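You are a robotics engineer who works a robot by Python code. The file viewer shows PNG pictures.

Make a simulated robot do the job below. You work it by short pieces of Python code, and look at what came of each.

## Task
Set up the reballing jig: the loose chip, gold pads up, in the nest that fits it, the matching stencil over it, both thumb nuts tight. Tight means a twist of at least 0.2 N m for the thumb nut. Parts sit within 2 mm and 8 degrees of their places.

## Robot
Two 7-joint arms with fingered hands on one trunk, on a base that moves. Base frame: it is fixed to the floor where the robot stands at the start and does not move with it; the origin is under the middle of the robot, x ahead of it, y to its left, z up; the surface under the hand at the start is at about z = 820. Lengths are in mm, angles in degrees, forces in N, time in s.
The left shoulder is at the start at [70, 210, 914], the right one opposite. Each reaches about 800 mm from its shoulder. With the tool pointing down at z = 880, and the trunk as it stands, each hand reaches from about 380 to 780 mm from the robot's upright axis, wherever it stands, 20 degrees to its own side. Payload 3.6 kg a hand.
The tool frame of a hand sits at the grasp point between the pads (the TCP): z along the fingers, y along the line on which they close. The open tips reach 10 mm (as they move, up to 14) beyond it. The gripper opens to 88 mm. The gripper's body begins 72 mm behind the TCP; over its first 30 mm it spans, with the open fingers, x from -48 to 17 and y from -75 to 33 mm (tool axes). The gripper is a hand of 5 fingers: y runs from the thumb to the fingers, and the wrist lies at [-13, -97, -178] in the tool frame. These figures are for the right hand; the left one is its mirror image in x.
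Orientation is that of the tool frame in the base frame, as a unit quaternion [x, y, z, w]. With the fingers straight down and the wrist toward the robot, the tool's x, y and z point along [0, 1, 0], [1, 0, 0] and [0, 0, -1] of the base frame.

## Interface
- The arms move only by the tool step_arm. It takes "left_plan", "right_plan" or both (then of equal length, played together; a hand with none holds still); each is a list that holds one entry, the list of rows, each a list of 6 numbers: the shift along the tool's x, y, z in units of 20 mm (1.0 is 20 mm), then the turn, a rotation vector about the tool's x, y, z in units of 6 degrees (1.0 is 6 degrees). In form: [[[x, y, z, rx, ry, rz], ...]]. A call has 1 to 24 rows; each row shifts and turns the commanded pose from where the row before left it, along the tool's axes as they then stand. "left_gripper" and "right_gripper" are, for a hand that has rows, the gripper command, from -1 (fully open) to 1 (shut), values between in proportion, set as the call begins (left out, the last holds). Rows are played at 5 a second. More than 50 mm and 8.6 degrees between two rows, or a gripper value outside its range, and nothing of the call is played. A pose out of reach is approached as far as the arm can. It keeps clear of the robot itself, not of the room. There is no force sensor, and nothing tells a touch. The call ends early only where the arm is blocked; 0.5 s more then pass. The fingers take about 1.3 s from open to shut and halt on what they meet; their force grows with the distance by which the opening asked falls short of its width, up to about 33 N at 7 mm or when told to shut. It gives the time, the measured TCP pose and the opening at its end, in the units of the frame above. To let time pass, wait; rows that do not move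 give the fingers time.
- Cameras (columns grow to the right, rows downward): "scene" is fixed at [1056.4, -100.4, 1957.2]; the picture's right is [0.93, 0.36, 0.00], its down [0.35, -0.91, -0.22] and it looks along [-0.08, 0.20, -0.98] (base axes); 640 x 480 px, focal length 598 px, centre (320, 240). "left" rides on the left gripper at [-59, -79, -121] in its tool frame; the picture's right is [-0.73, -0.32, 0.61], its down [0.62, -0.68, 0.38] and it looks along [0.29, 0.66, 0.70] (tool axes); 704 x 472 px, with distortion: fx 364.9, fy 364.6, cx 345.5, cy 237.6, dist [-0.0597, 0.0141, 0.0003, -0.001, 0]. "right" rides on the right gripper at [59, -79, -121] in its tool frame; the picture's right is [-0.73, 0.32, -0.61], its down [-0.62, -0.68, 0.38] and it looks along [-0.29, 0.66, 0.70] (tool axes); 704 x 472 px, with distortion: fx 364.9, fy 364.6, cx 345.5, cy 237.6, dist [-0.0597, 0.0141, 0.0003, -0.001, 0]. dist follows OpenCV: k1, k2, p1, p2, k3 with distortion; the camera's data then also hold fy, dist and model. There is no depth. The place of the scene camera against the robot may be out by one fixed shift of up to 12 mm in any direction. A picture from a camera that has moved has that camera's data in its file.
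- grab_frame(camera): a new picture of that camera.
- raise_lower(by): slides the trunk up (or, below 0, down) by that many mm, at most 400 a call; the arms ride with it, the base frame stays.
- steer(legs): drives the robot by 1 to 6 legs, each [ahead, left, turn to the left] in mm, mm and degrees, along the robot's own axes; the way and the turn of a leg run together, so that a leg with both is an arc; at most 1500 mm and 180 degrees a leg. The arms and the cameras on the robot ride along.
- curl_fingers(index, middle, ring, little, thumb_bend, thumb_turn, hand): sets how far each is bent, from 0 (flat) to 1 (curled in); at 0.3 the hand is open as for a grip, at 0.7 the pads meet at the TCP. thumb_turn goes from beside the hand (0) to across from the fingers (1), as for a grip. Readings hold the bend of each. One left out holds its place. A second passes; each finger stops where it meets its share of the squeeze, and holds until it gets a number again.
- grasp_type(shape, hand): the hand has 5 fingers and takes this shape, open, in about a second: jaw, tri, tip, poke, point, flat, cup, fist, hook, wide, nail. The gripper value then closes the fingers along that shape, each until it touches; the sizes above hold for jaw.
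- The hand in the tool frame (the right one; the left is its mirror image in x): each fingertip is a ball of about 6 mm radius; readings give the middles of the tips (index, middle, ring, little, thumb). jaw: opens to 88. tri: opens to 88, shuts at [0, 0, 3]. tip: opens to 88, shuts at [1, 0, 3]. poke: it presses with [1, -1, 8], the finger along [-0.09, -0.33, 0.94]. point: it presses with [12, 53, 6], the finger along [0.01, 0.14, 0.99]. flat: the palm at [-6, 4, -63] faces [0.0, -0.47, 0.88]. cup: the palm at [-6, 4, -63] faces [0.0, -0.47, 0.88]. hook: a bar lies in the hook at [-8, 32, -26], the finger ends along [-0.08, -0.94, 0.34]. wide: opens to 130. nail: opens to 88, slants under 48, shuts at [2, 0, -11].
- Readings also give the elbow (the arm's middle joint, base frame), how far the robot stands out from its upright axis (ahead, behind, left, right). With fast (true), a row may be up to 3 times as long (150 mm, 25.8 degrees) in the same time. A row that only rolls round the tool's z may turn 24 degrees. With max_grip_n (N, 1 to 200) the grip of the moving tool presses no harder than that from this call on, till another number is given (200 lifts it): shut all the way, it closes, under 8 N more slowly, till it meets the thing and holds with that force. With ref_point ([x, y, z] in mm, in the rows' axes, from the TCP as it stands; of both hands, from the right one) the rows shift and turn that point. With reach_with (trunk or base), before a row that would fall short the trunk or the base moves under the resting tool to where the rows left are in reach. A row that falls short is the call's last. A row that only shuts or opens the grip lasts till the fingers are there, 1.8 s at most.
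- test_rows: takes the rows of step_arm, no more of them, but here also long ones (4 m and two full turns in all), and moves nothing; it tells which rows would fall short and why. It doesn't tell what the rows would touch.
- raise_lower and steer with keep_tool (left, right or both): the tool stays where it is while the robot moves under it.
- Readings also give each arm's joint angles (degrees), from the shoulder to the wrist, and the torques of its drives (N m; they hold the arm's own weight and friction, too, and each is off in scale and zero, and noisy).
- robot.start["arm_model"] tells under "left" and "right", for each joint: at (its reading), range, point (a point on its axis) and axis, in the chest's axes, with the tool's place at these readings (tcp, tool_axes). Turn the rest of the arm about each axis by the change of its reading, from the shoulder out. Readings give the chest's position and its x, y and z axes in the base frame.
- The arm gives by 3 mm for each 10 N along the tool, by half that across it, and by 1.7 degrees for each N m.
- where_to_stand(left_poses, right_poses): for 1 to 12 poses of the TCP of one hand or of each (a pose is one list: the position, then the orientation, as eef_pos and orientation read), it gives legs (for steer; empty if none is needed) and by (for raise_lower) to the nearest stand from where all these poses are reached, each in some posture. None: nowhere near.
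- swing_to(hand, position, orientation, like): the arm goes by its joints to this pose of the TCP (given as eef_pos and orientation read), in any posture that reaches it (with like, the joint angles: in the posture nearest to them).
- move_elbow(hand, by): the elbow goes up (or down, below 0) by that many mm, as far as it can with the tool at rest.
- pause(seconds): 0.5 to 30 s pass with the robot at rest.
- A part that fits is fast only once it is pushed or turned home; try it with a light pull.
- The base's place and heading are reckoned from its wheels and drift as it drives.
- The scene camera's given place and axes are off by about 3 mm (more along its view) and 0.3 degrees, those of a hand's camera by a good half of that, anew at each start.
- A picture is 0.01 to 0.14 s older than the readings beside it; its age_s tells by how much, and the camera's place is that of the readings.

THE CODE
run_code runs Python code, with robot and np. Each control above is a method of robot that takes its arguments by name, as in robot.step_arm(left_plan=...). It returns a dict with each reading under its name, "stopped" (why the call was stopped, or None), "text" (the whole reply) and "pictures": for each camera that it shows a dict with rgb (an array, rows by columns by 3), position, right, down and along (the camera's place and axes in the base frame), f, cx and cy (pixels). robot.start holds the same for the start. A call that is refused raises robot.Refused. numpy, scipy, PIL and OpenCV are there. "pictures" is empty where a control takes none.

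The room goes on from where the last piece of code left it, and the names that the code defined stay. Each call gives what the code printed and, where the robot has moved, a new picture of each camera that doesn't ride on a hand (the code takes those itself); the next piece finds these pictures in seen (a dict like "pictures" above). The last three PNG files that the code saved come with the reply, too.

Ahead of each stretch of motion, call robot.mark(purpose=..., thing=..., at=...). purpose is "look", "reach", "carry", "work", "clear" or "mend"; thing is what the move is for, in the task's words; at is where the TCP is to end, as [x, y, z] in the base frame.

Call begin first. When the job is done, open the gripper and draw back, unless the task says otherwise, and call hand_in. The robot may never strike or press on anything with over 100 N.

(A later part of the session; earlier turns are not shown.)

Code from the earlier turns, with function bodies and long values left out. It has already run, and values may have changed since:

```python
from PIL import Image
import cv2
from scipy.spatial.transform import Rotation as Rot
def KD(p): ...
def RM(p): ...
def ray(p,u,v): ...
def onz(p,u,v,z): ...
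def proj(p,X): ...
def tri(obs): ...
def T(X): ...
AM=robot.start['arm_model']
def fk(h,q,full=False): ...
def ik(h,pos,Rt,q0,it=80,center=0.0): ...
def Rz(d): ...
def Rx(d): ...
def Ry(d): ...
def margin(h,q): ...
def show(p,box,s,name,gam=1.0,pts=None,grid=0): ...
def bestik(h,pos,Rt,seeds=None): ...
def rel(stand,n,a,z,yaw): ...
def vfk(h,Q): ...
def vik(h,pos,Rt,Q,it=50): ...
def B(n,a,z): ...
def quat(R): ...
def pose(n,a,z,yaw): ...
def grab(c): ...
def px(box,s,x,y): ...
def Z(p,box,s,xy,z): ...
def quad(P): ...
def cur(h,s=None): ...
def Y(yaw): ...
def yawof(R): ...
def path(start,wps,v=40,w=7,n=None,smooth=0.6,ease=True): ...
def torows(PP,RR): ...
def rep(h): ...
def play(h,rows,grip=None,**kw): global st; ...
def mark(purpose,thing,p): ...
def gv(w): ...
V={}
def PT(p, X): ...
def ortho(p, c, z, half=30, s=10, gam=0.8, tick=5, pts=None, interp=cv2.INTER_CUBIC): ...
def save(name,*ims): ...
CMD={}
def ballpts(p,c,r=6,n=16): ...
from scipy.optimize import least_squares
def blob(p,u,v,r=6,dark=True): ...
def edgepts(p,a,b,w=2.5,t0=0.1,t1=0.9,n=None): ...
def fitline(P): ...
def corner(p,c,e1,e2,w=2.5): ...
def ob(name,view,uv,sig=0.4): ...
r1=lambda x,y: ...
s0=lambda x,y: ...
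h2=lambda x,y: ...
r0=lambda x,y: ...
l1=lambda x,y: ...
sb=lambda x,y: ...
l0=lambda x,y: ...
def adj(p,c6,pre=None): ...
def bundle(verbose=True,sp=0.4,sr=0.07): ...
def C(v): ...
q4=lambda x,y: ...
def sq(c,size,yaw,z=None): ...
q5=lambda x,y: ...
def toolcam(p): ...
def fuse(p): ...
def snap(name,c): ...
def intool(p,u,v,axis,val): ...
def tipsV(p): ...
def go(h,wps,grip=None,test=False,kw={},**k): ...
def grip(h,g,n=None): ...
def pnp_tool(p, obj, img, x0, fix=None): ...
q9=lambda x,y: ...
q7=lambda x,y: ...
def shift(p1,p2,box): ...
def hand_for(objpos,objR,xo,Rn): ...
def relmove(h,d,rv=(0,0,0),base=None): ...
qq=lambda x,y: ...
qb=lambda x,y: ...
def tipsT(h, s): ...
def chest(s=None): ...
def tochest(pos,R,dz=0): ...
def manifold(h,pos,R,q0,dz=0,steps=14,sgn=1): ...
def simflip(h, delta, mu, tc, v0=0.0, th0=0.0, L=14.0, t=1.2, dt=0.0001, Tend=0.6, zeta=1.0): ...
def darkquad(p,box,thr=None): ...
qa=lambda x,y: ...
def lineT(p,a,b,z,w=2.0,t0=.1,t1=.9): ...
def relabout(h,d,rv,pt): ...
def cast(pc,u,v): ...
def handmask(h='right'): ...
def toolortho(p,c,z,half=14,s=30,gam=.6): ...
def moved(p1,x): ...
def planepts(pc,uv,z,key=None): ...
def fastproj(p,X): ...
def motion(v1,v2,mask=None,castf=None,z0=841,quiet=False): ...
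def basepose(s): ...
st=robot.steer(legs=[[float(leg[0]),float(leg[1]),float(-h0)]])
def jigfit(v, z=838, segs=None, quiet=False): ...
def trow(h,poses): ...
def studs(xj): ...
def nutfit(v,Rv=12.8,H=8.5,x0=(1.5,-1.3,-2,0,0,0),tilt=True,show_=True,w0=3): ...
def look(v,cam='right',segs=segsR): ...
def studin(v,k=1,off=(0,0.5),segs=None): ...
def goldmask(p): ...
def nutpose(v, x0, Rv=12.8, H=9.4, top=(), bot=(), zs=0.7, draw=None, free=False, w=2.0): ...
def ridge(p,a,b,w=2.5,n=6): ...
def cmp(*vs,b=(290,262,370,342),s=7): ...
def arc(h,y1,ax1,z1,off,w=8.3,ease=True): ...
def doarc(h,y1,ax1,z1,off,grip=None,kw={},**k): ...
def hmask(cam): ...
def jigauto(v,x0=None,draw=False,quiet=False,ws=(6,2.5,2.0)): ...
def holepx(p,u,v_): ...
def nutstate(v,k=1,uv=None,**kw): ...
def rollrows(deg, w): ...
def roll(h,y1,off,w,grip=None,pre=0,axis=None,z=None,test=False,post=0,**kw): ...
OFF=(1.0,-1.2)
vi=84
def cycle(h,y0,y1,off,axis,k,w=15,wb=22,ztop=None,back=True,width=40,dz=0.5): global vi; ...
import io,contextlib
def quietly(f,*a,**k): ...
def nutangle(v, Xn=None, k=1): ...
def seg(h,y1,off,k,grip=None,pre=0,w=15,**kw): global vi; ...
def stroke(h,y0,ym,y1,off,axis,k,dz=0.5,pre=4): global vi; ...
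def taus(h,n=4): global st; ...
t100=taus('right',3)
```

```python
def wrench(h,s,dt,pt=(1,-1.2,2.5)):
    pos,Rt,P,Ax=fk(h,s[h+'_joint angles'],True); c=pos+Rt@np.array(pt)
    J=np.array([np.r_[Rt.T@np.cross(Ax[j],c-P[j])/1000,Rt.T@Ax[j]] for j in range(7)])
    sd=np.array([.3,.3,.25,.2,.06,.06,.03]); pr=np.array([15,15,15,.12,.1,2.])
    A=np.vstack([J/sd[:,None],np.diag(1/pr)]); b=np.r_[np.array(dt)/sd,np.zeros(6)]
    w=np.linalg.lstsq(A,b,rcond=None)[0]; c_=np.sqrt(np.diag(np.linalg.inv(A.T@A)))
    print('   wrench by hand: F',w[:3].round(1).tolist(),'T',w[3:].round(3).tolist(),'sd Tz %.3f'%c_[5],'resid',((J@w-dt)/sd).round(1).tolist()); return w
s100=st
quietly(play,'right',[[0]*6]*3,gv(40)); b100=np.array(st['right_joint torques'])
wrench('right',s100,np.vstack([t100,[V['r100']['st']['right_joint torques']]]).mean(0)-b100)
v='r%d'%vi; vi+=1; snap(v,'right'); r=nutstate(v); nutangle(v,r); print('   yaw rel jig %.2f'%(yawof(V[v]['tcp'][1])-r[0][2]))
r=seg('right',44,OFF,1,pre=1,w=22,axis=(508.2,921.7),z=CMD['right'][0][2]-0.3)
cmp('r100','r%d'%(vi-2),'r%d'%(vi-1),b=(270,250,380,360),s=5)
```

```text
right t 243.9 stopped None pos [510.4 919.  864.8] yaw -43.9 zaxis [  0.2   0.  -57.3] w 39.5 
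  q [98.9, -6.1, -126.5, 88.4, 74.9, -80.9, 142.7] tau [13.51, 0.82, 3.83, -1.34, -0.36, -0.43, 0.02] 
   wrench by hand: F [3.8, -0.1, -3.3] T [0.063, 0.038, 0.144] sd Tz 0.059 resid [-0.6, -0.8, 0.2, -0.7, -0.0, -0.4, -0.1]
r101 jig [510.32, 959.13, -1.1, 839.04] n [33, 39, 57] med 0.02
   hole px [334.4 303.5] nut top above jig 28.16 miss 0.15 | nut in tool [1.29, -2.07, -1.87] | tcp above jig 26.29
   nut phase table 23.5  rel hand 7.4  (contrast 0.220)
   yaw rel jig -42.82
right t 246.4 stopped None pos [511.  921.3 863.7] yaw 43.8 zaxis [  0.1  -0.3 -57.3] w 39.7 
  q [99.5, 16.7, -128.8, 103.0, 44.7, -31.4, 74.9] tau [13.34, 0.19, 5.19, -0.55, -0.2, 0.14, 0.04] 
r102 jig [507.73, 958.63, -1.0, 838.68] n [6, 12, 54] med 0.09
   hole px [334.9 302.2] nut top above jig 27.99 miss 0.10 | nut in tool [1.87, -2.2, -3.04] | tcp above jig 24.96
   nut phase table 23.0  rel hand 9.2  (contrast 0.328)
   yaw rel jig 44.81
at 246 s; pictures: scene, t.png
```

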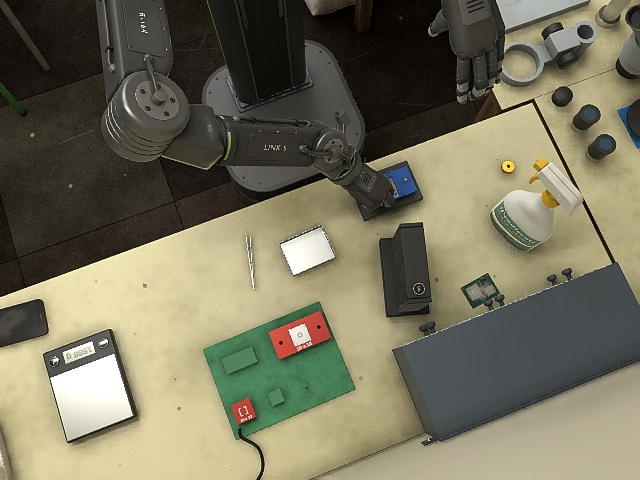

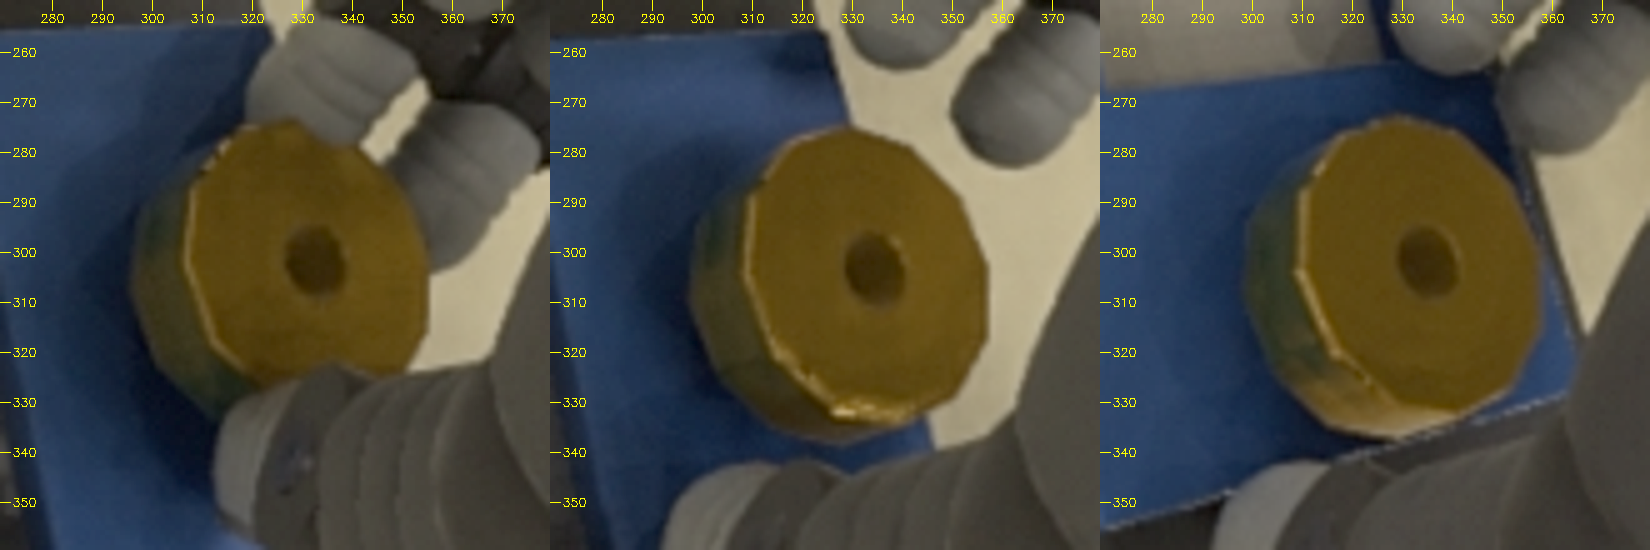

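```python
def linkframes(h,q):
    m=AM[h]; R=np.eye(3); t=np.zeros(3); out=[]
    for i in range(7):
        a=np.array(m['axis'][i]);a=a/np.linalg.norm(a);p=np.array(m['point'][i])
        P=R@p+t;Ax=R@a
        Ri=Rot.from_rotvec(a*np.radians(q[i]-m['at'][i])).as_matrix(); t=R@(p-Ri@p)+t; R=R@Ri
        out.append((P,Ax,R.copy()))
    return out
def greg(h,q):
    L=linkframes(h,q); g=np.array([0,0,9.81]); Yr=np.zeros((7,28))
    for j in range(7):
        for i in range(j,7):
            u=np.cross(g,L[j][1])
            Yr[j,4*i]=u@(L[i][0]-L[j][0])/1000; Yr[j,4*i+1:4*i+4]=u@L[i][2]*0.1
    return Yr
def gfit(h,S):
    Yy=np.array([greg(h,s[h+'_joint angles']) for s in S]); Tt=np.array([s[h+'_joint torques'] for s in S]); sd=np.array([.4,.4,.3,.25,.08,.08,.04])
    def f(x): return np.r_[((Yy@x[:28]*(1+x[35:])+x[28:35]-Tt)/sd).ravel(),x[:28]/3,x[28:35]/sd/1.5,x[35:]/.05]
    s=least_squares(f,np.zeros(42),loss='soft_l1'); x=s.x; r=Yy@x[:28]*(1+x[35:])+x[28:35]-Tt
    print('n',len(S),'mad',(1.48*np.median(np.abs(r),0)).round(3).tolist()); return x
GX={}
Sfree=[p['st'] for k,p in V.items() if isinstance(p,dict) and 'st' in p and p.get('cam')=='right' and (not k[1:].isdigit() or int(k[1:])<77 or p['st']['right_gripper_width']>35)]
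GX['right']=gfit('right',Sfree)
def dtau(h,s,t=None):
    x=GX[h]; return np.array(s[h+'_joint torques'] if t is None else t)-(greg(h,s[h+'_joint angles'])@x[:28]*(1+x[35:])+x[28:35])
for v in ['r%d'%i for i in range(79,103)]:
    s=V[v]['st']; print(v,'w',s['right_gripper_width'],'yaw %.0f'%yawof(V[v]['tcp'][1]),end=''); wrench('right',s,dtau('right',s))
```

```text
n 88 mad [0.647, 0.477, 0.281, 0.292, 0.082, 0.079, 0.045]
r79 w 16.3 yaw 120   wrench by hand: F [0.7, 1.7, -0.3] T [-0.091, 0.072, -0.101] sd Tz 0.061 resid [0.1, 1.1, -0.1, 2.2, -0.6, 0.4, 0.2]
r80 w 16.4 yaw 120   wrench by hand: F [3.6, 0.5, 3.4] T [-0.09, 0.06, -0.075] sd Tz 0.061 resid [0.6, 0.9, -0.8, 1.9, -0.4, 0.4, 0.2]
r81 w 16.6 yaw 30   wrench by hand: F [1.4, -0.1, 3.8] T [0.006, -0.063, 0.128] sd Tz 0.059 resid [0.2, 0.8, -0.1, -0.0, 0.2, 0.4, 0.0]
r82 w 16.6 yaw -60   wrench by hand: F [3.3, -1.0, 0.8] T [-0.113, 0.006, 0.084] sd Tz 0.058 resid [1.2, 0.6, -0.7, 0.4, 0.4, 0.6, -0.1]
r83 w 43.3 yaw 120   wrench by hand: F [0.1, -0.7, -0.9] T [0.002, 0.068, 0.002] sd Tz 0.061 resid [-0.7, 1.4, 1.0, 1.6, -0.4, 0.3, 0.0]
r84 w 15.7 yaw -60   wrench by hand: F [5.5, 2.6, -0.7] T [-0.146, 0.082, 0.032] sd Tz 0.058 resid [1.2, 0.0, -1.0, -0.9, 0.9, 0.6, -0.4]
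r85 w 39.3 yaw 120   wrench by hand: F [-0.1, 0.1, -0.6] T [0.098, 0.045, 0.012] sd Tz 0.061 resid [-1.6, 1.4, 1.8, 0.5, -0.1, 0.1, -0.1]
r86 w 16.3 yaw -60   wrench by hand: F [5.8, 2.4, 0.0] T [-0.073, 0.047, 0.049] sd Tz 0.058 resid [0.7, -0.1, -0.6, -0.5, 0.5, 0.3, -0.2]
r87 w 39.7 yaw 120   wrench by hand: F [-0.1, 0.7, -0.2] T [0.135, 0.008, 0.043] sd Tz 0.061 resid [-1.3, 0.7, 1.1, -0.6, 0.4, -0.1, -0.3]
r88 w 15.6 yaw -50   wrench by hand: F [3.5, 3.0, -1.2] T [-0.053, 0.015, 0.075] sd Tz 0.059 resid [-0.7, 1.1, 1.0, -0.1, -0.1, -0.1, -0.1]
r89 w 40.0 yaw 126   wrench by hand: F [0.0, -0.4, -0.5] T [0.004, 0.026, -0.05] sd Tz 0.060 resid [-1.0, 0.7, 1.5, 0.6, -0.4, -0.0, 0.0]
r90 w 18.0 yaw -49   wrench by hand: F [3.7, 0.9, -2.7] T [-0.089, 0.01, 0.073] sd Tz 0.059 resid [0.6, 0.6, -0.1, 0.0, 0.3, 0.4, -0.1]
r91 w 40.6 yaw 126   wrench by hand: F [-0.2, 0.4, -0.3] T [0.078, 0.031, 0.015] sd Tz 0.060 resid [-1.0, 0.9, 1.1, 0.2, 0.0, 0.0, -0.1]
r92 w 17.4 yaw -50   wrench by hand: F [-1.3, 1.6, -2.0] T [-0.014, -0.024, 0.081] sd Tz 0.059 resid [-0.7, 1.0, 0.9, 0.5, -0.3, -0.1, 0.1]
r93 w 38.7 yaw 126   wrench by hand: F [-0.5, 0.2, -0.5] T [0.1, 0.067, 0.005] sd Tz 0.060 resid [-1.0, 1.7, 1.0, 0.9, 0.1, 0.3, -0.2]
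r94 w 17.7 yaw -50   wrench by hand: F [4.2, 2.3, -1.4] T [-0.126, 0.006, 0.013] sd Tz 0.059 resid [0.7, 1.1, -0.0, 0.2, 0.3, 0.5, -0.1]
r95 w 39.9 yaw 126   wrench by hand: F [0.3, 0.3, -0.8] T [0.103, 0.004, -0.007] sd Tz 0.060 resid [-1.1, 0.4, 1.1, -0.7, 0.2, -0.2, -0.2]
r96 w 16.8 yaw 36   wrench by hand: F [0.8, 2.6, -0.8] T [0.064, -0.032, 0.073] sd Tz 0.059 resid [0.2, 0.7, -0.7, 0.5, -0.4, 0.3, 0.2]
r97 w 16.2 yaw -44   wrench by hand: F [2.9, 0.9, -2.2] T [-0.023, -0.012, 0.109] sd Tz 0.059 resid [-0.9, 1.1, 1.1, 0.2, -0.3, -0.2, -0.0]
r98 w 38.7 yaw 126   wrench by hand: F [-0.4, 0.2, 0.0] T [0.021, 0.011, -0.02] sd Tz 0.059 resid [0.4, -0.0, -0.8, 0.1, 0.3, -0.1, -0.1]
r99 w 17.4 yaw 36   wrench by hand: F [0.5, -0.2, -4.3] T [-0.061, 0.012, 0.059] sd Tz 0.056 resid [0.1, -0.4, 0.3, -0.5, 0.7, -0.0, -0.3]
r100 w 14.7 yaw -44   wrench by hand: F [3.9, -0.1, -2.7] T [-0.129, 0.0, 0.21] sd Tz 0.059 resid [0.9, 0.9, -0.2, 0.1, 0.4, 0.6, -0.1]
r101 w 39.5 yaw -44   wrench by hand: F [0.2, -0.0, 0.1] T [-0.118, -0.015, 0.028] sd Tz 0.059 resid [0.8, 1.0, -0.2, 0.4, 0.3, 0.5, -0.1]
r102 w 39.7 yaw 44   wrench by hand: F [0.5, 0.9, 0.6] T [0.022, -0.071, 0.092] sd Tz 0.058 resid [0.7, 0.2, -1.1, -0.2, -0.0, 0.7, 0.2]
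at 246 s; pictures: none, as the robot has not moved
```

```python
def tight(h,dy,off,k,grip=None,pre=0,**kw):
    global vi
    y1=yawof(CMD[h][1])-dy
    s=io.StringIO()
    with contextlib.redirect_stdout(s): roll(h,y1,off,5,grip=grip,pre=pre,**kw)
    print('t',st['time'],st['stopped'],'w',st[h+'_gripper_width'],'tips',[st[h+'_fingertips'][i] for i in (0,1,4)],'tau',st[h+'_joint torques'])
    v='%s%d'%(h[0],vi); vi+=1; snap(v,h); r=nutstate(v,k=k); nutangle(v,r); print('   cmd yaw %.1f  yaw rel jig %.2f'%(y1,yawof(V[v]['tcp'][1])-r[0][2]))
    wrench(h,st,dtau(h,st)); return r
r=tight('right',15,OFF,1,grip=1,pre=6,max_grip_n=22)
save('t.png',*[toolortho(V[v],(0,-4),-2,half=26,s=13) for v in ('r102','r%d'%(vi-1))])
```

```text
t 250.4 None w 14.3 tips [[8.9, 12.3, 3.5], [-6.4, 11.0, 3.4], [-1.7, -16.2, 1.3]] tau [14.0, 1.21, 4.66, -0.85, -0.29, 0.01, 0.01]
r103 jig [508.86, 957.86, -1.03, 839.03] n [6, 9, 55] med 0.11
   hole px [335.9 301.4] nut top above jig 28.04 miss 0.10 | nut in tool [1.72, -1.76, -3.35] | tcp above jig 24.69
   nut phase table 23.0  rel hand 24.0  (contrast 0.151)
   cmd yaw 29.0  yaw rel jig 30.01
   wrench by hand: F [-1.3, 0.8, 0.1] T [0.078, 0.129, -0.036] sd Tz 0.057 resid [-1.0, -0.8, 0.8, 0.8, -0.7, -1.1, 0.1]
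at 250 s; pictures: scene, t.png
```

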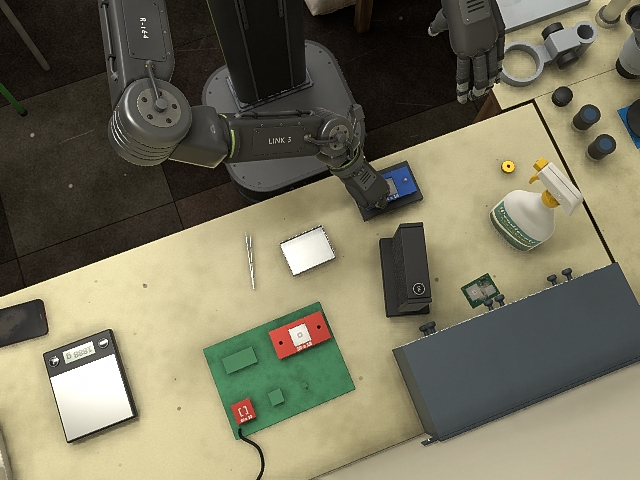

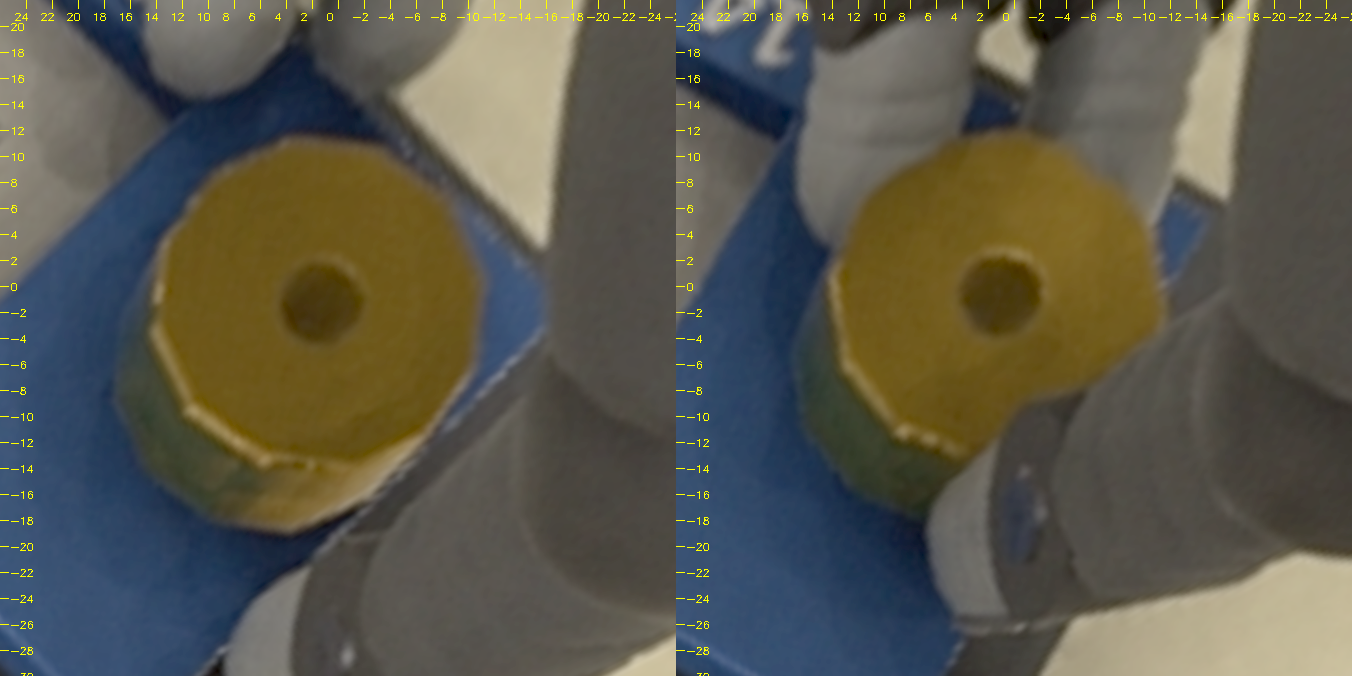

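```python
r=tight('right',13,OFF,1)
save('t.png',*[toolortho(V[v],(0,-4),-2,half=26,s=13) for v in ('r%d'%(vi-2),'r%d'%(vi-1))])
```

```text
t 251.8 None w 13.9 tips [[6.8, 12.7, 3.1], [-8.0, 9.6, 3.4], [-3.3, -15.9, 1.9]] tau [14.64, 0.77, 5.1, -0.84, -0.65, -0.43, 0.13]
r104 jig [508.36, 959.05, -1.17, 839.19] n [6, 9, 55] med 0.11
   hole px [334.3 301.3] nut top above jig 28.24 miss 0.25 | nut in tool [2.41, -2.21, -3.35] | tcp above jig 24.89
   nut phase table 21.5  rel hand 5.2  (contrast 0.184)
   cmd yaw 16.0  yaw rel jig 17.42
   wrench by hand: F [-0.8, 1.1, -1.3] T [-0.103, -0.063, 0.209] sd Tz 0.057 resid [-0.6, 1.3, 1.1, -0.6, 0.6, 0.4, -0.3]
at 252 s; pictures: scene, t.png
```

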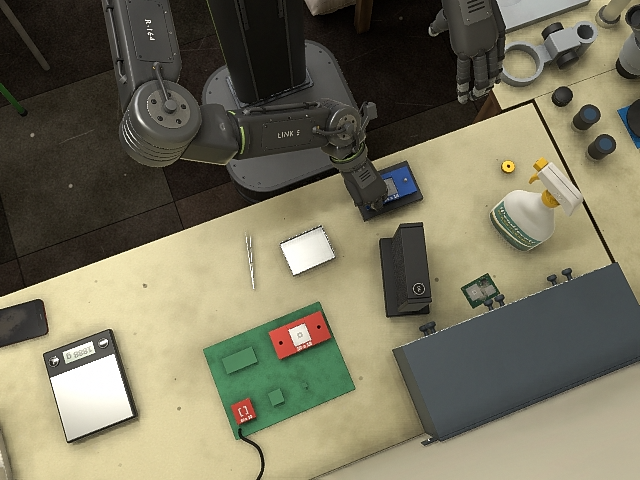

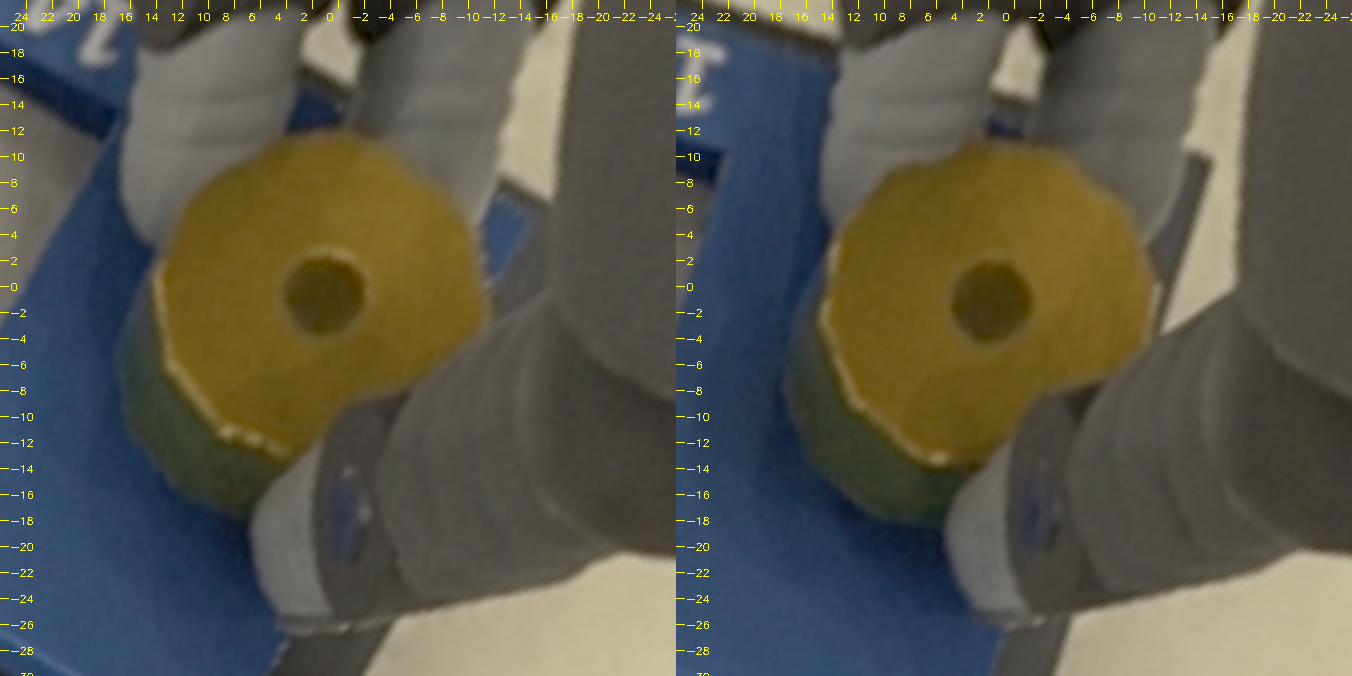

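```python
r=tight('right',10,OFF,1,grip=1,pre=3,max_grip_n=33)
t_=taus('right',2); wrench('right',st,dtau('right',st,np.vstack([t_,V['r%d'%(vi-1)]['st']['right_joint torques']]).mean(0)))
print(st['right_bend'])
save('t.png',*[toolortho(V[v],(0,-4),-2,half=26,s=13) for v in ('r%d'%(vi-2),'r%d'%(vi-1))])
```

```text
t 253.8 None w 11.4 tips [[6.8, 12.7, 3.1], [-8.2, 6.4, 1.3], [-3.2, -15.5, 0.8]] tau [14.26, -1.21, 7.28, -0.44, -0.9, 0.62, 0.31]
r105 jig [507.85, 958.87, -1.24, 839.56] n [6, 24, 30, 55] med 0.06
   hole px [329.4 297.6] nut top above jig 27.66 miss 0.29 | nut in tool [5.39, -2.53, -3.81] | tcp above jig 23.88
   nut phase table 21.0  rel hand 14.9  (contrast 0.100)
   cmd yaw 6.0  yaw rel jig 7.39
   wrench by hand: F [5.1, 2.6, -0.8] T [0.034, -0.036, 0.18] sd Tz 0.058 resid [0.2, 0.5, -0.5, 0.5, -0.3, 0.2, 0.2]
tau mean [14.245, -2.935, 8.335, 0.665, -1.21, 1.42, 0.29] sd [0.361, 0.021, 0.785, 0.177, 0.297, 0.24, 0.099]
   wrench by hand: F [7.4, 2.2, -1.1] T [-0.041, -0.018, 0.052] sd Tz 0.058 resid [0.1, 0.3, 0.1, -0.2, 0.2, 0.2, -0.1]
[0.62, 0.76, 1.0, 1.0, 0.61, 1.0]
at 255 s; pictures: scene, t.png
```

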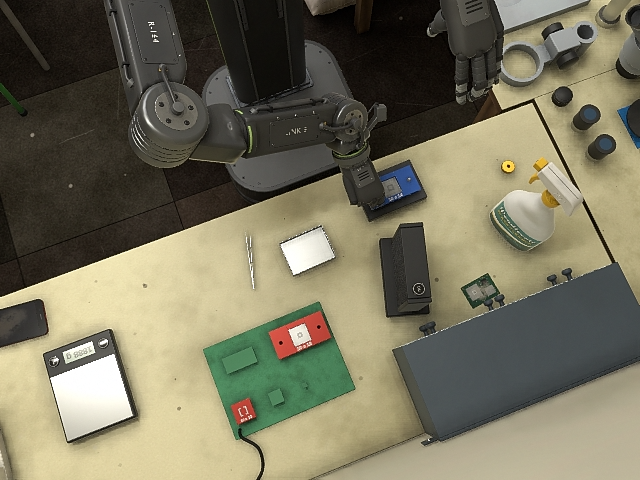

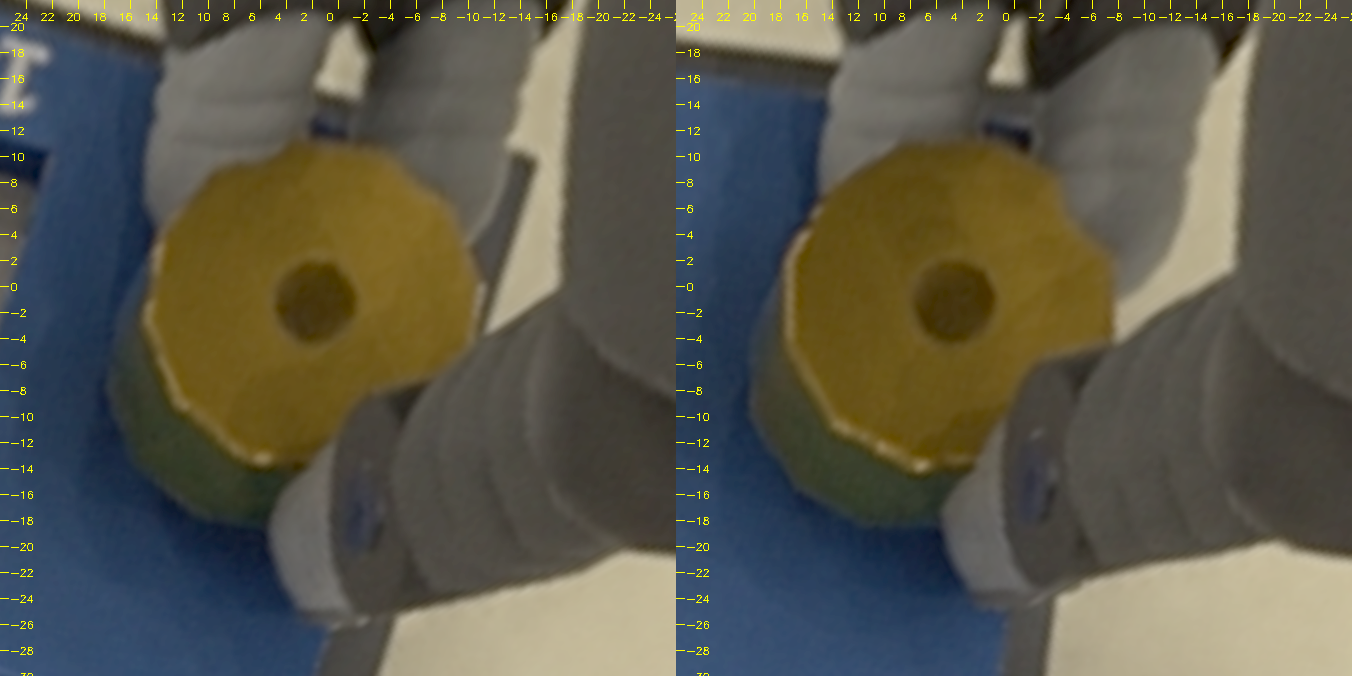

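```python
p=snap('r106','right'); Image.fromarray(p['rgb']).save('o.png')
mark('mend','thumb nut',T(st['right_eef_pos']))
play('right',[[0]*6]*3,gv(48))
vi=107; p=snap('r107','right'); vi+=1
Image.fromarray(p['rgb']).save('r.png')
save('t.png',ortho(C(p),(509,962),838.7,half=80,s=6,gam=.7,tick=10))
```

```text
right t 257.0 stopped None pos [511.1 919.1 863.3] yaw 5.9 zaxis [  0.1  -0.1 -57.3] w 48.2 
  q [93.0, 12.7, -119.5, 104.4, 43.8, -65.4, 105.4] tau [14.27, 1.11, 5.15, 0.24, -0.38, -0.16, 0.02] 
  tips [[7.0, 29.9, 3.7], [-6.8, 30.2, 3.1], [-20.9, -6.3, -47.1], [-30.2, -8.0, -51.7], [-0.2, -30.6, 2.0]] elbow [ 391.7  639.  1183.5]
at 257 s; pictures: scene, o.png, r.png, t.png
```

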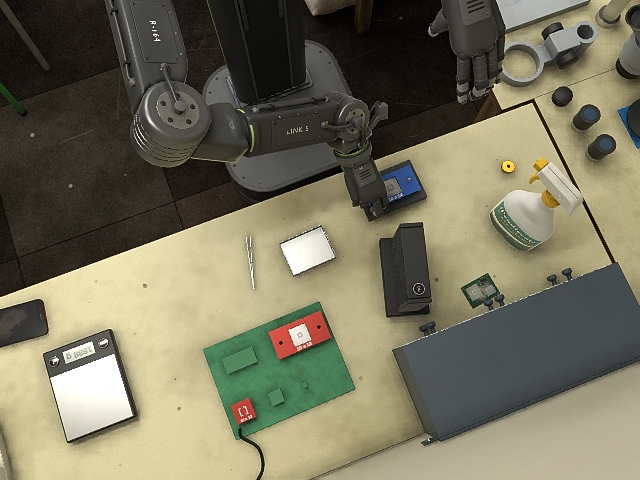

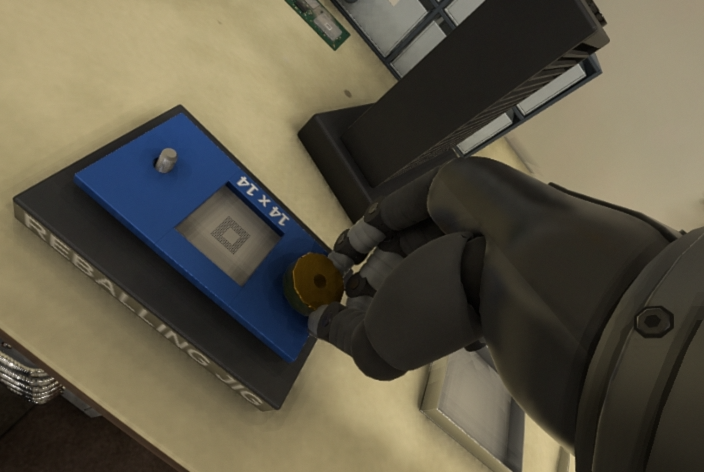

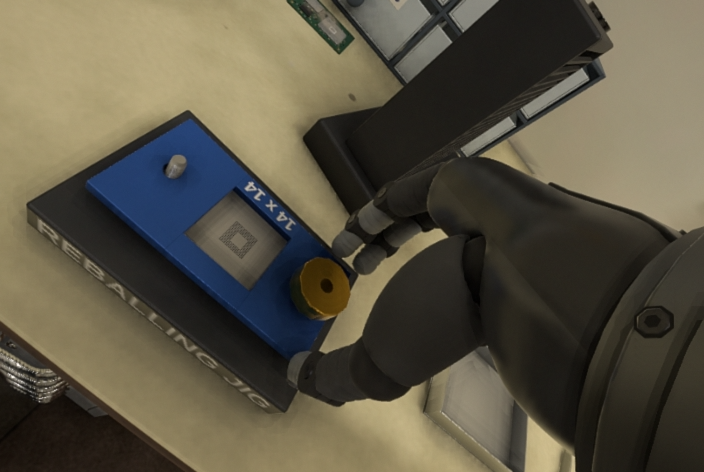

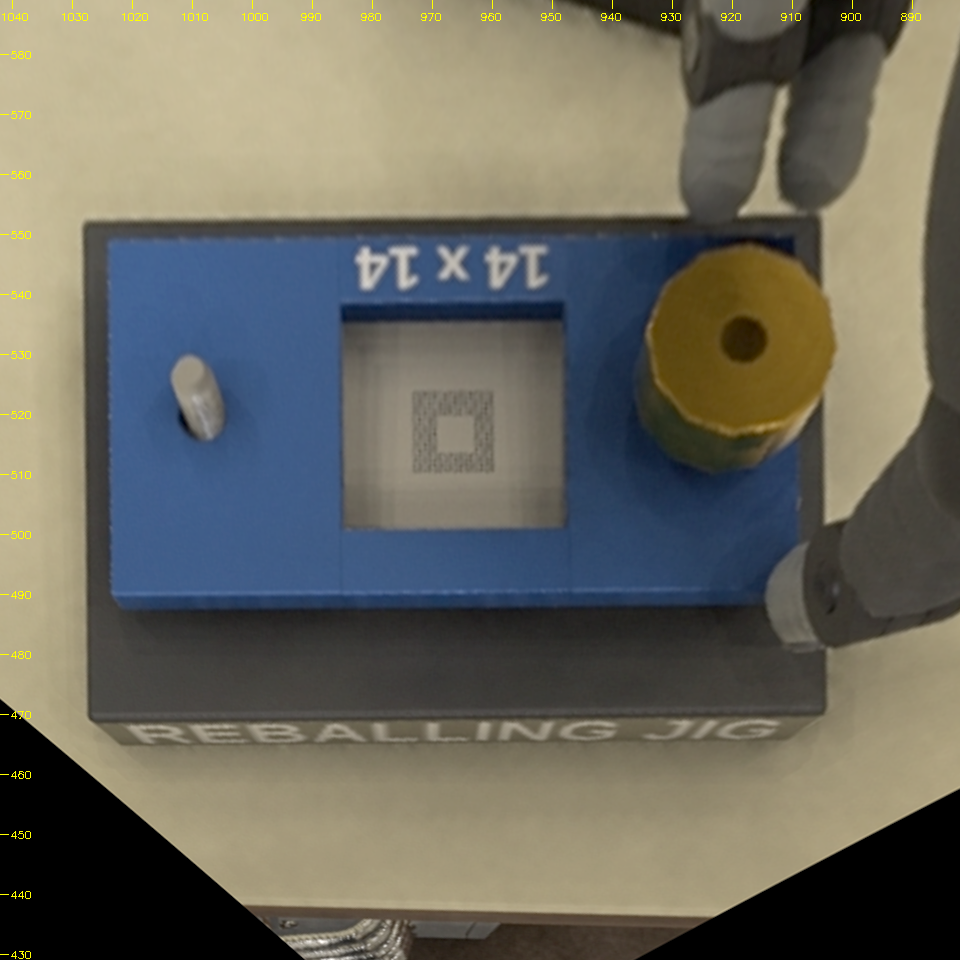

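```python
JX=np.array([511,965.9,0.6,838.7])
x=jigauto('r107',draw=False); JX=x.copy(); JX[3]=838.7
r=nutstate('r107',uv=(327,285)); nutangle('r107',r)
ims=[]
for v in ('r99','r100','r102','r103','r104','r105'):
    p=V[v]; pc=C(p); b=(285,235,385,365); a=show(p,b,5,None,0.55)
    cv2.putText(a,v,(5,20),0,0.7,(255,255,0),2)
    for u in range(290,385,10): cv2.line(a,(int((u+.5-b[0])*5),0),(int((u+.5-b[0])*5),650),(90,90,0),1)
    ims.append(a)
Image.fromarray(np.vstack([np.hstack(ims[:3]),np.hstack(ims[3:])])).save('t.png')
for v in ('r99','r100','r102','r103','r104','r105','r106'): print(v,V[v]['st']['right_bend'],[V[v]['st']['right_fingertips'][i] for i in (0,1,4)],V[v]['st']['right_joint torques'])
```

```text
r107 jig [510.4, 966.15, 0.6, 839.14] n [6, 6, 24, 56] med 0.11
r107 jig [510.42, 966.19, 0.62, 839.04] n [3, 6, 24, 55] med 0.09
   hole px [326.3 285.3] nut top above jig 28.10 miss 0.17 | nut in tool [8.71, 1.69, -3.26] | tcp above jig 24.87
   nut phase table 25.0  rel hand 19.1  (contrast 0.203)
r99 [0.63, 0.64, 1.0, 1.0, 0.61, 1.0] [[7.2, 14.3, 2.7], [-8.1, 12.8, 3.1], [-1.7, -15.9, 3.2]] [15.28, 0.92, 5.75, -0.97, -0.42, 0.17, 0.11]
r100 [0.63, 0.64, 1.0, 1.0, 0.65, 1.0] [[7.2, 14.3, 2.7], [-8.1, 12.8, 3.1], [-5.5, -15.6, 2.3]] [15.51, 0.75, 5.21, -2.56, -1.03, -0.23, 0.32]
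r102 [0.52, 0.52, 0.95, 0.96, 0.52, 1.0] [[7.4, 25.9, 3.1], [-7.1, 25.3, 3.2], [-0.3, -26.8, 3.3]] [13.34, 0.19, 5.19, -0.55, -0.2, 0.14, 0.04]
r103 [0.64, 0.66, 1.0, 1.0, 0.6, 1.0] [[8.9, 12.3, 3.5], [-6.4, 11.0, 3.4], [-1.7, -16.2, 1.3]] [14.0, 1.21, 4.66, -0.85, -0.29, 0.01, 0.01]
r104 [0.64, 0.67, 1.0, 1.0, 0.6, 1.0] [[6.8, 12.7, 3.1], [-8.0, 9.6, 3.4], [-3.3, -15.9, 1.9]] [14.64, 0.77, 5.1, -0.84, -0.65, -0.43, 0.13]
r105 [0.64, 0.71, 1.0, 1.0, 0.6, 1.0] [[6.8, 12.7, 3.1], [-8.2, 6.4, 1.3], [-3.2, -15.5, 0.8]] [14.26, -1.21, 7.28, -0.44, -0.9, 0.62, 0.31]
r106 [0.62, 0.76, 1.0, 1.0, 0.61, 1.0] [[6.9, 14.5, 2.5], [-9.7, -6.5, -6.6], [1.5, -10.0, -0.5]] [13.99, -2.92, 7.78, 0.79, -1.0, 1.25, 0.22]
at 257 s; pictures: t.png
```

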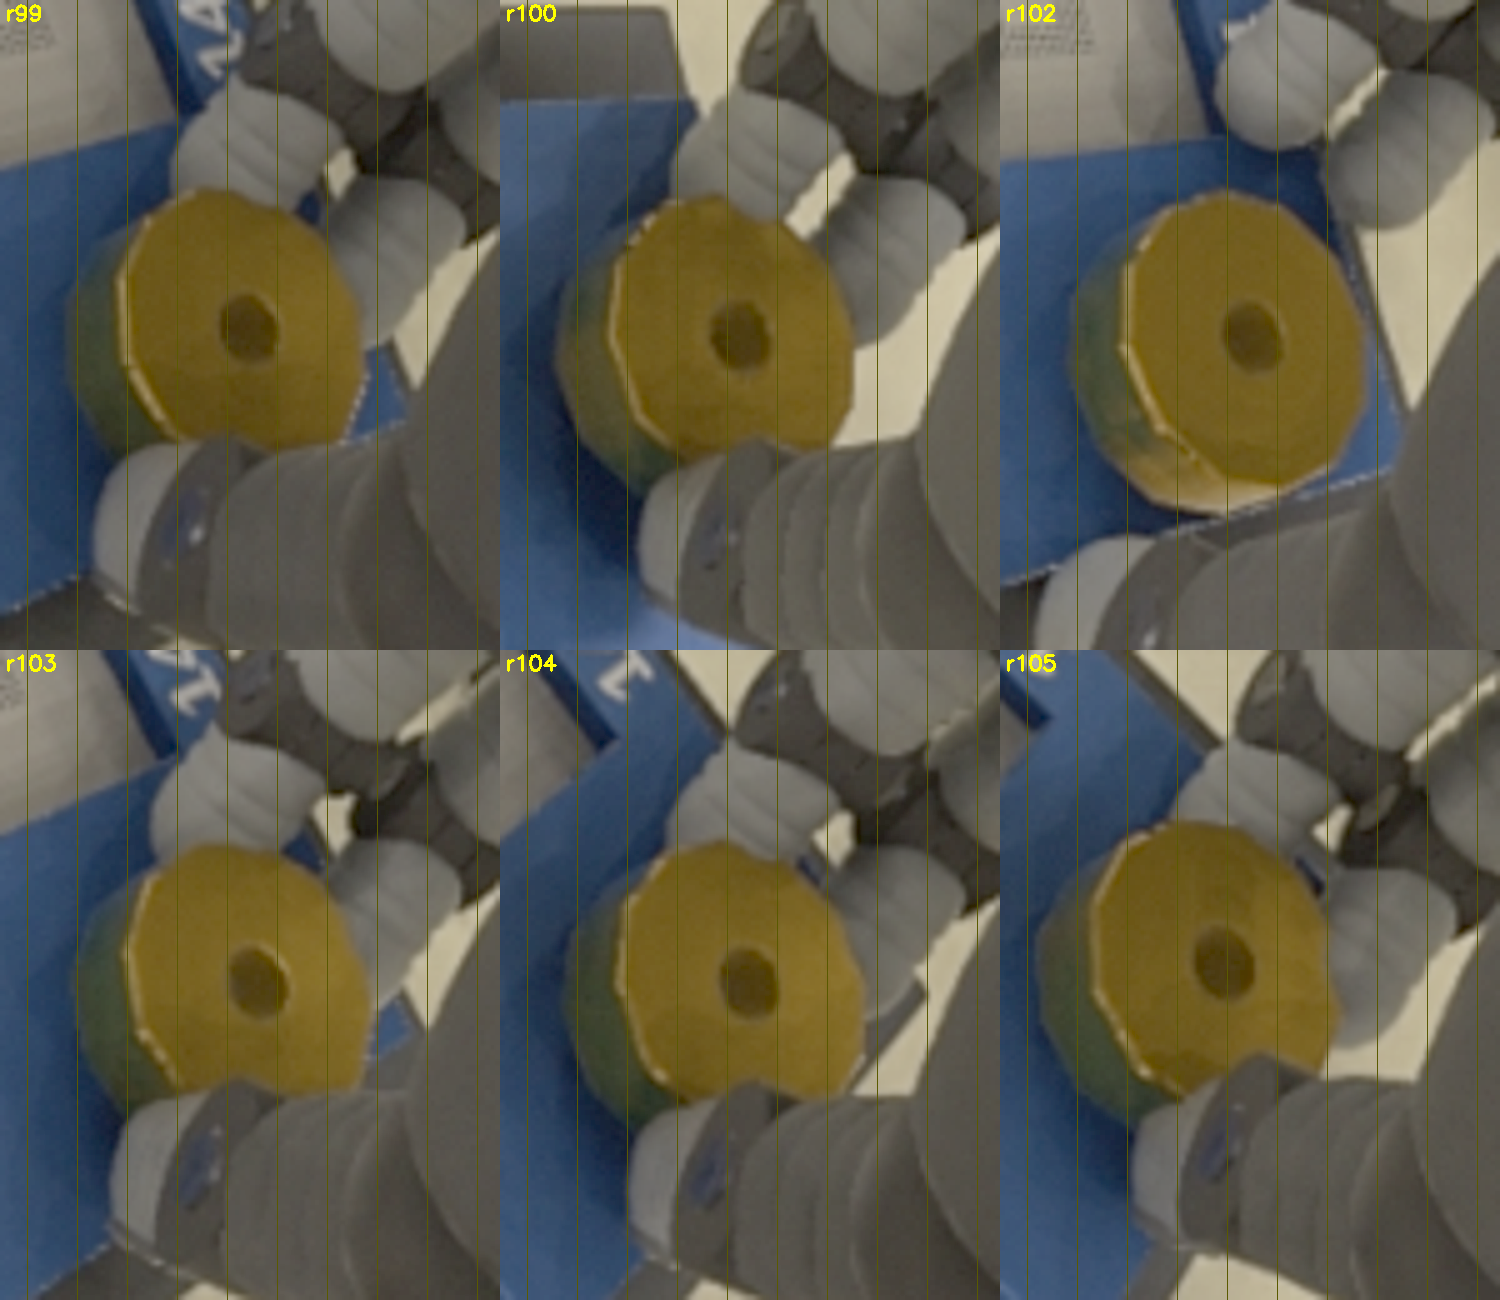

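```python
print(st['right_bend'],st['right_fingertips'])
st=robot.curl_fingers(hand='right',index=0.38,middle=0.5,thumb_bend=0.5,thumb_turn=0.93)
print(st['time'],st['stopped'],st['right_shape'],st['right_bend'],st['right_fingertips'],st['right_gripper_width'])
p=snap('r108','right'); vi=109
Image.fromarray(p['rgb']).save('r.png')
```

```text
[0.48, 0.48, 0.95, 0.96, 0.49, 1.0] [[7.0, 29.9, 3.7], [-6.8, 30.2, 3.1], [-20.9, -6.3, -47.1], [-30.2, -8.0, -51.7], [-0.2, -30.6, 2.0]]
257.9 None fingers [0.38, 0.5, 0.95, 0.96, 0.5, 0.95] [[5.1, 41.6, 3.7], [-9.5, 28.1, 3.3], [-20.9, -6.3, -47.1], [-30.2, -8.0, -51.7], [8.0, -30.1, 1.9]] 55.9
at 258 s; pictures: scene, r.png
```

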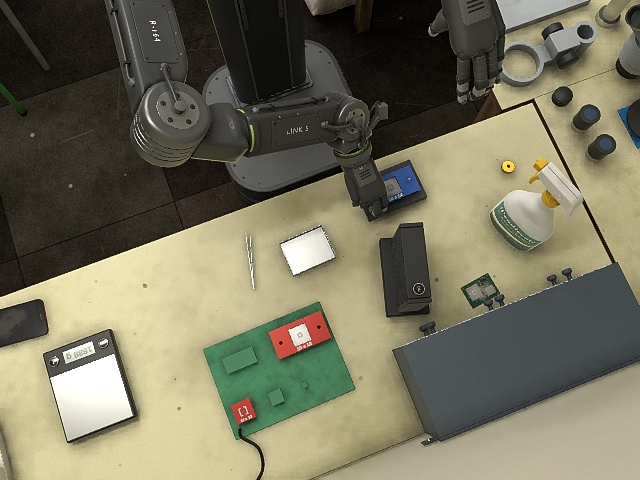

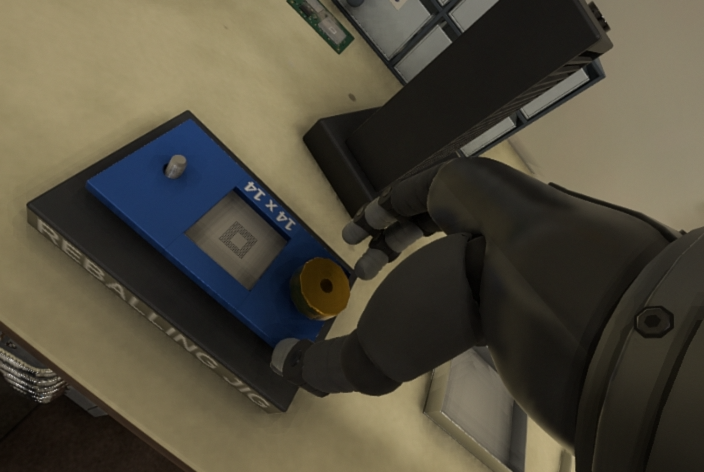

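```python
def curl(h,**k):
    global st
    st=robot.curl_fingers(hand=h,**k); print('t',st['time'],st['stopped'],'bend',st[h+'_bend'],'tips',[st[h+'_fingertips'][i] for i in (0,1,4)],'tau',st[h+'_joint torques'])
mark('work','thumb nut',(512,930,864))
c,R=CMD['right']; axis=c+R@np.array([8.3,2.2,0]); OFF2=(-3.3,-0.8); R1=Y(28)
go('right',[(axis-R1@np.r_[OFF2,0]+[0,0,0.2],R1)],v=6,w=8,kw={'max_grip_n':24})
curl('right',index=0.42,middle=0.56,thumb_bend=0.55,thumb_turn=0.975)
v='r%d'%vi; vi+=1; p=snap(v,'right'); r=nutstate(v); nutangle(v,r)
save('t.png',toolortho(p,(0,-2),-2.3,half=32,s=13))
```

```text
right t 259.3 stopped None pos [511.5 930.7 863.1] yaw 27.9 zaxis [  0.2  -0.  -57.3] w 55.9 
  q [94.9, 15.4, -122.3, 104.1, 41.9, -48.2, 88.0] tau [14.12, 0.9, 4.9, -0.36, -0.31, 0.08, -0.01] 
  tips [[5.1, 41.6, 3.7], [-9.5, 28.1, 3.3], [-20.9, -6.3, -47.1], [-30.2, -8.0, -51.7], [8.0, -30.1, 1.9]] elbow [ 389.2  624.3 1197.1]
  cmd [510.  932.6 864.8] err [ 1.5 -1.9 -1.7]
t 260.1 None bend [0.42, 0.56, 0.95, 0.96, 0.54, 0.98] tips [[5.4, 37.1, 2.3], [-8.5, 21.2, 2.9], [2.6, -24.2, 1.5]] tau [13.82, 0.44, 5.03, -0.09, -0.35, 0.01, 0.01]
r109 jig [511.15, 965.6, 0.67, 838.19] n [6, 9, 56] med 0.14
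   hole px [343.  304.6] nut top above jig 28.27 miss 0.10 | nut in tool [-2.06, -0.67, -3.06] | tcp above jig 25.20
   nut phase table 25.5  rel hand 27.7  (contrast 0.269)
at 260 s; pictures: scene, t.png
```

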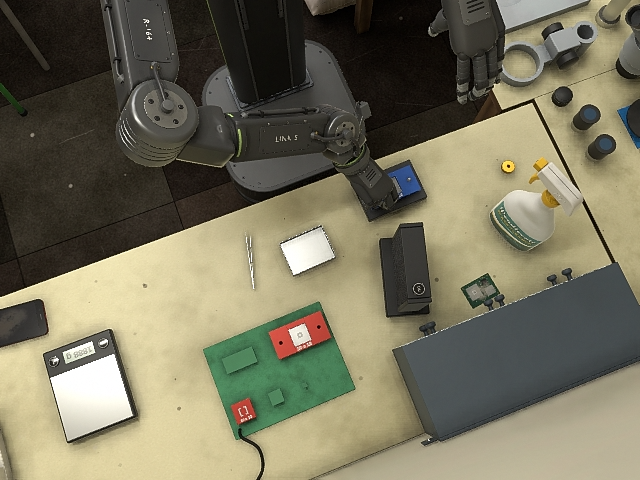

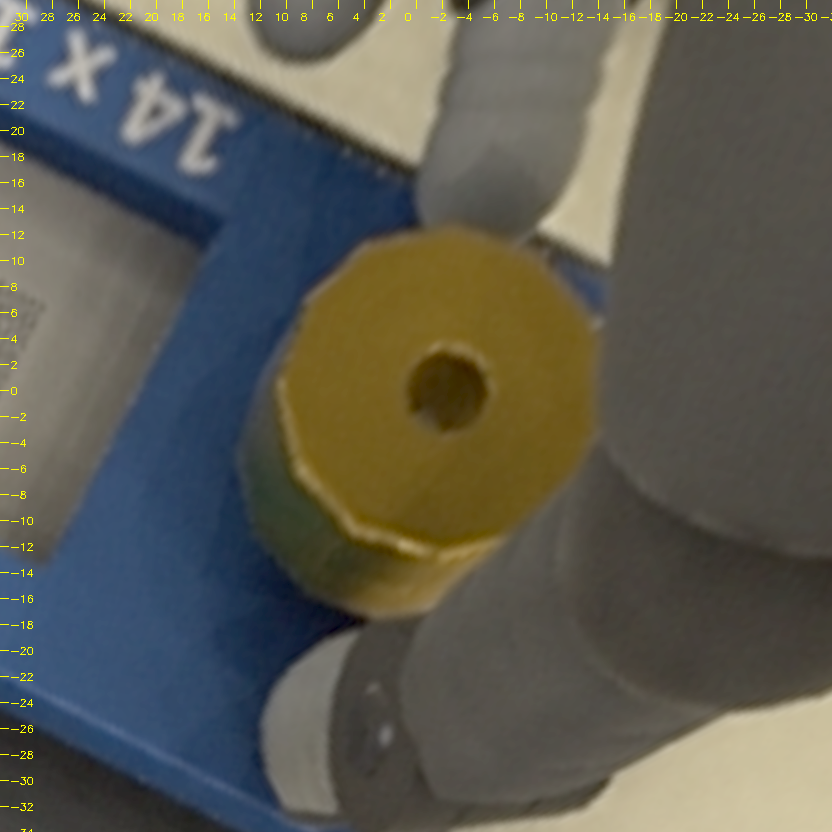

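```python
def meas(h,k,uv=None):
    global vi
    v='%s%d'%(h[0],vi); vi+=1; snap(v,h); r=nutstate(v,k=k,uv=uv); ph=nutangle(v,r); print('   phase rel jig %.1f | cmd yaw %.1f yaw rel jig %.2f'%((ph-r[0][2])%30,yawof(CMD[h][1]),yawof(V[v]['tcp'][1])-r[0][2])); wrench(h,st,dtau(h,st),pt=tuple(V[v]['tcp'][1].T@(r[1]-V[v]['tcp'][0])+[0,0,4.5])); return v
curl('right',middle=0.70,thumb_bend=0.68)
v=meas('right',1)
save('t.png',*[toolortho(V[q],(0,-2),-2.3,half=28,s=12) for q in ('r109',v)])
```

```text
t 261.3 None bend [0.42, 0.57, 0.95, 0.96, 0.69, 1.0] tips [[5.4, 37.1, 2.3], [-9.8, 17.2, 7.6], [3.1, -13.7, 3.5]] tau [14.26, 0.95, 4.82, -2.97, -0.96, -0.44, 0.02]
r110 jig [509.81, 966.42, 0.6, 839.03] n [6, 9, 55] med 0.13
   hole px [343.3 300.8] nut top above jig 28.69 miss 0.82 | nut in tool [-2.18, 1.89, -1.74] | tcp above jig 26.94
   nut phase table 3.5  rel hand 5.7  (contrast 0.077)
   phase rel jig 2.9 | cmd yaw 28.0 yaw rel jig 27.20
   wrench by hand: F [-1.5, 7.3, 3.9] T [0.04, -0.079, 0.108] sd Tz 0.058 resid [-0.4, 1.5, 0.1, 0.4, -0.3, 0.4, 0.1]
at 261 s; pictures: scene, t.png
```

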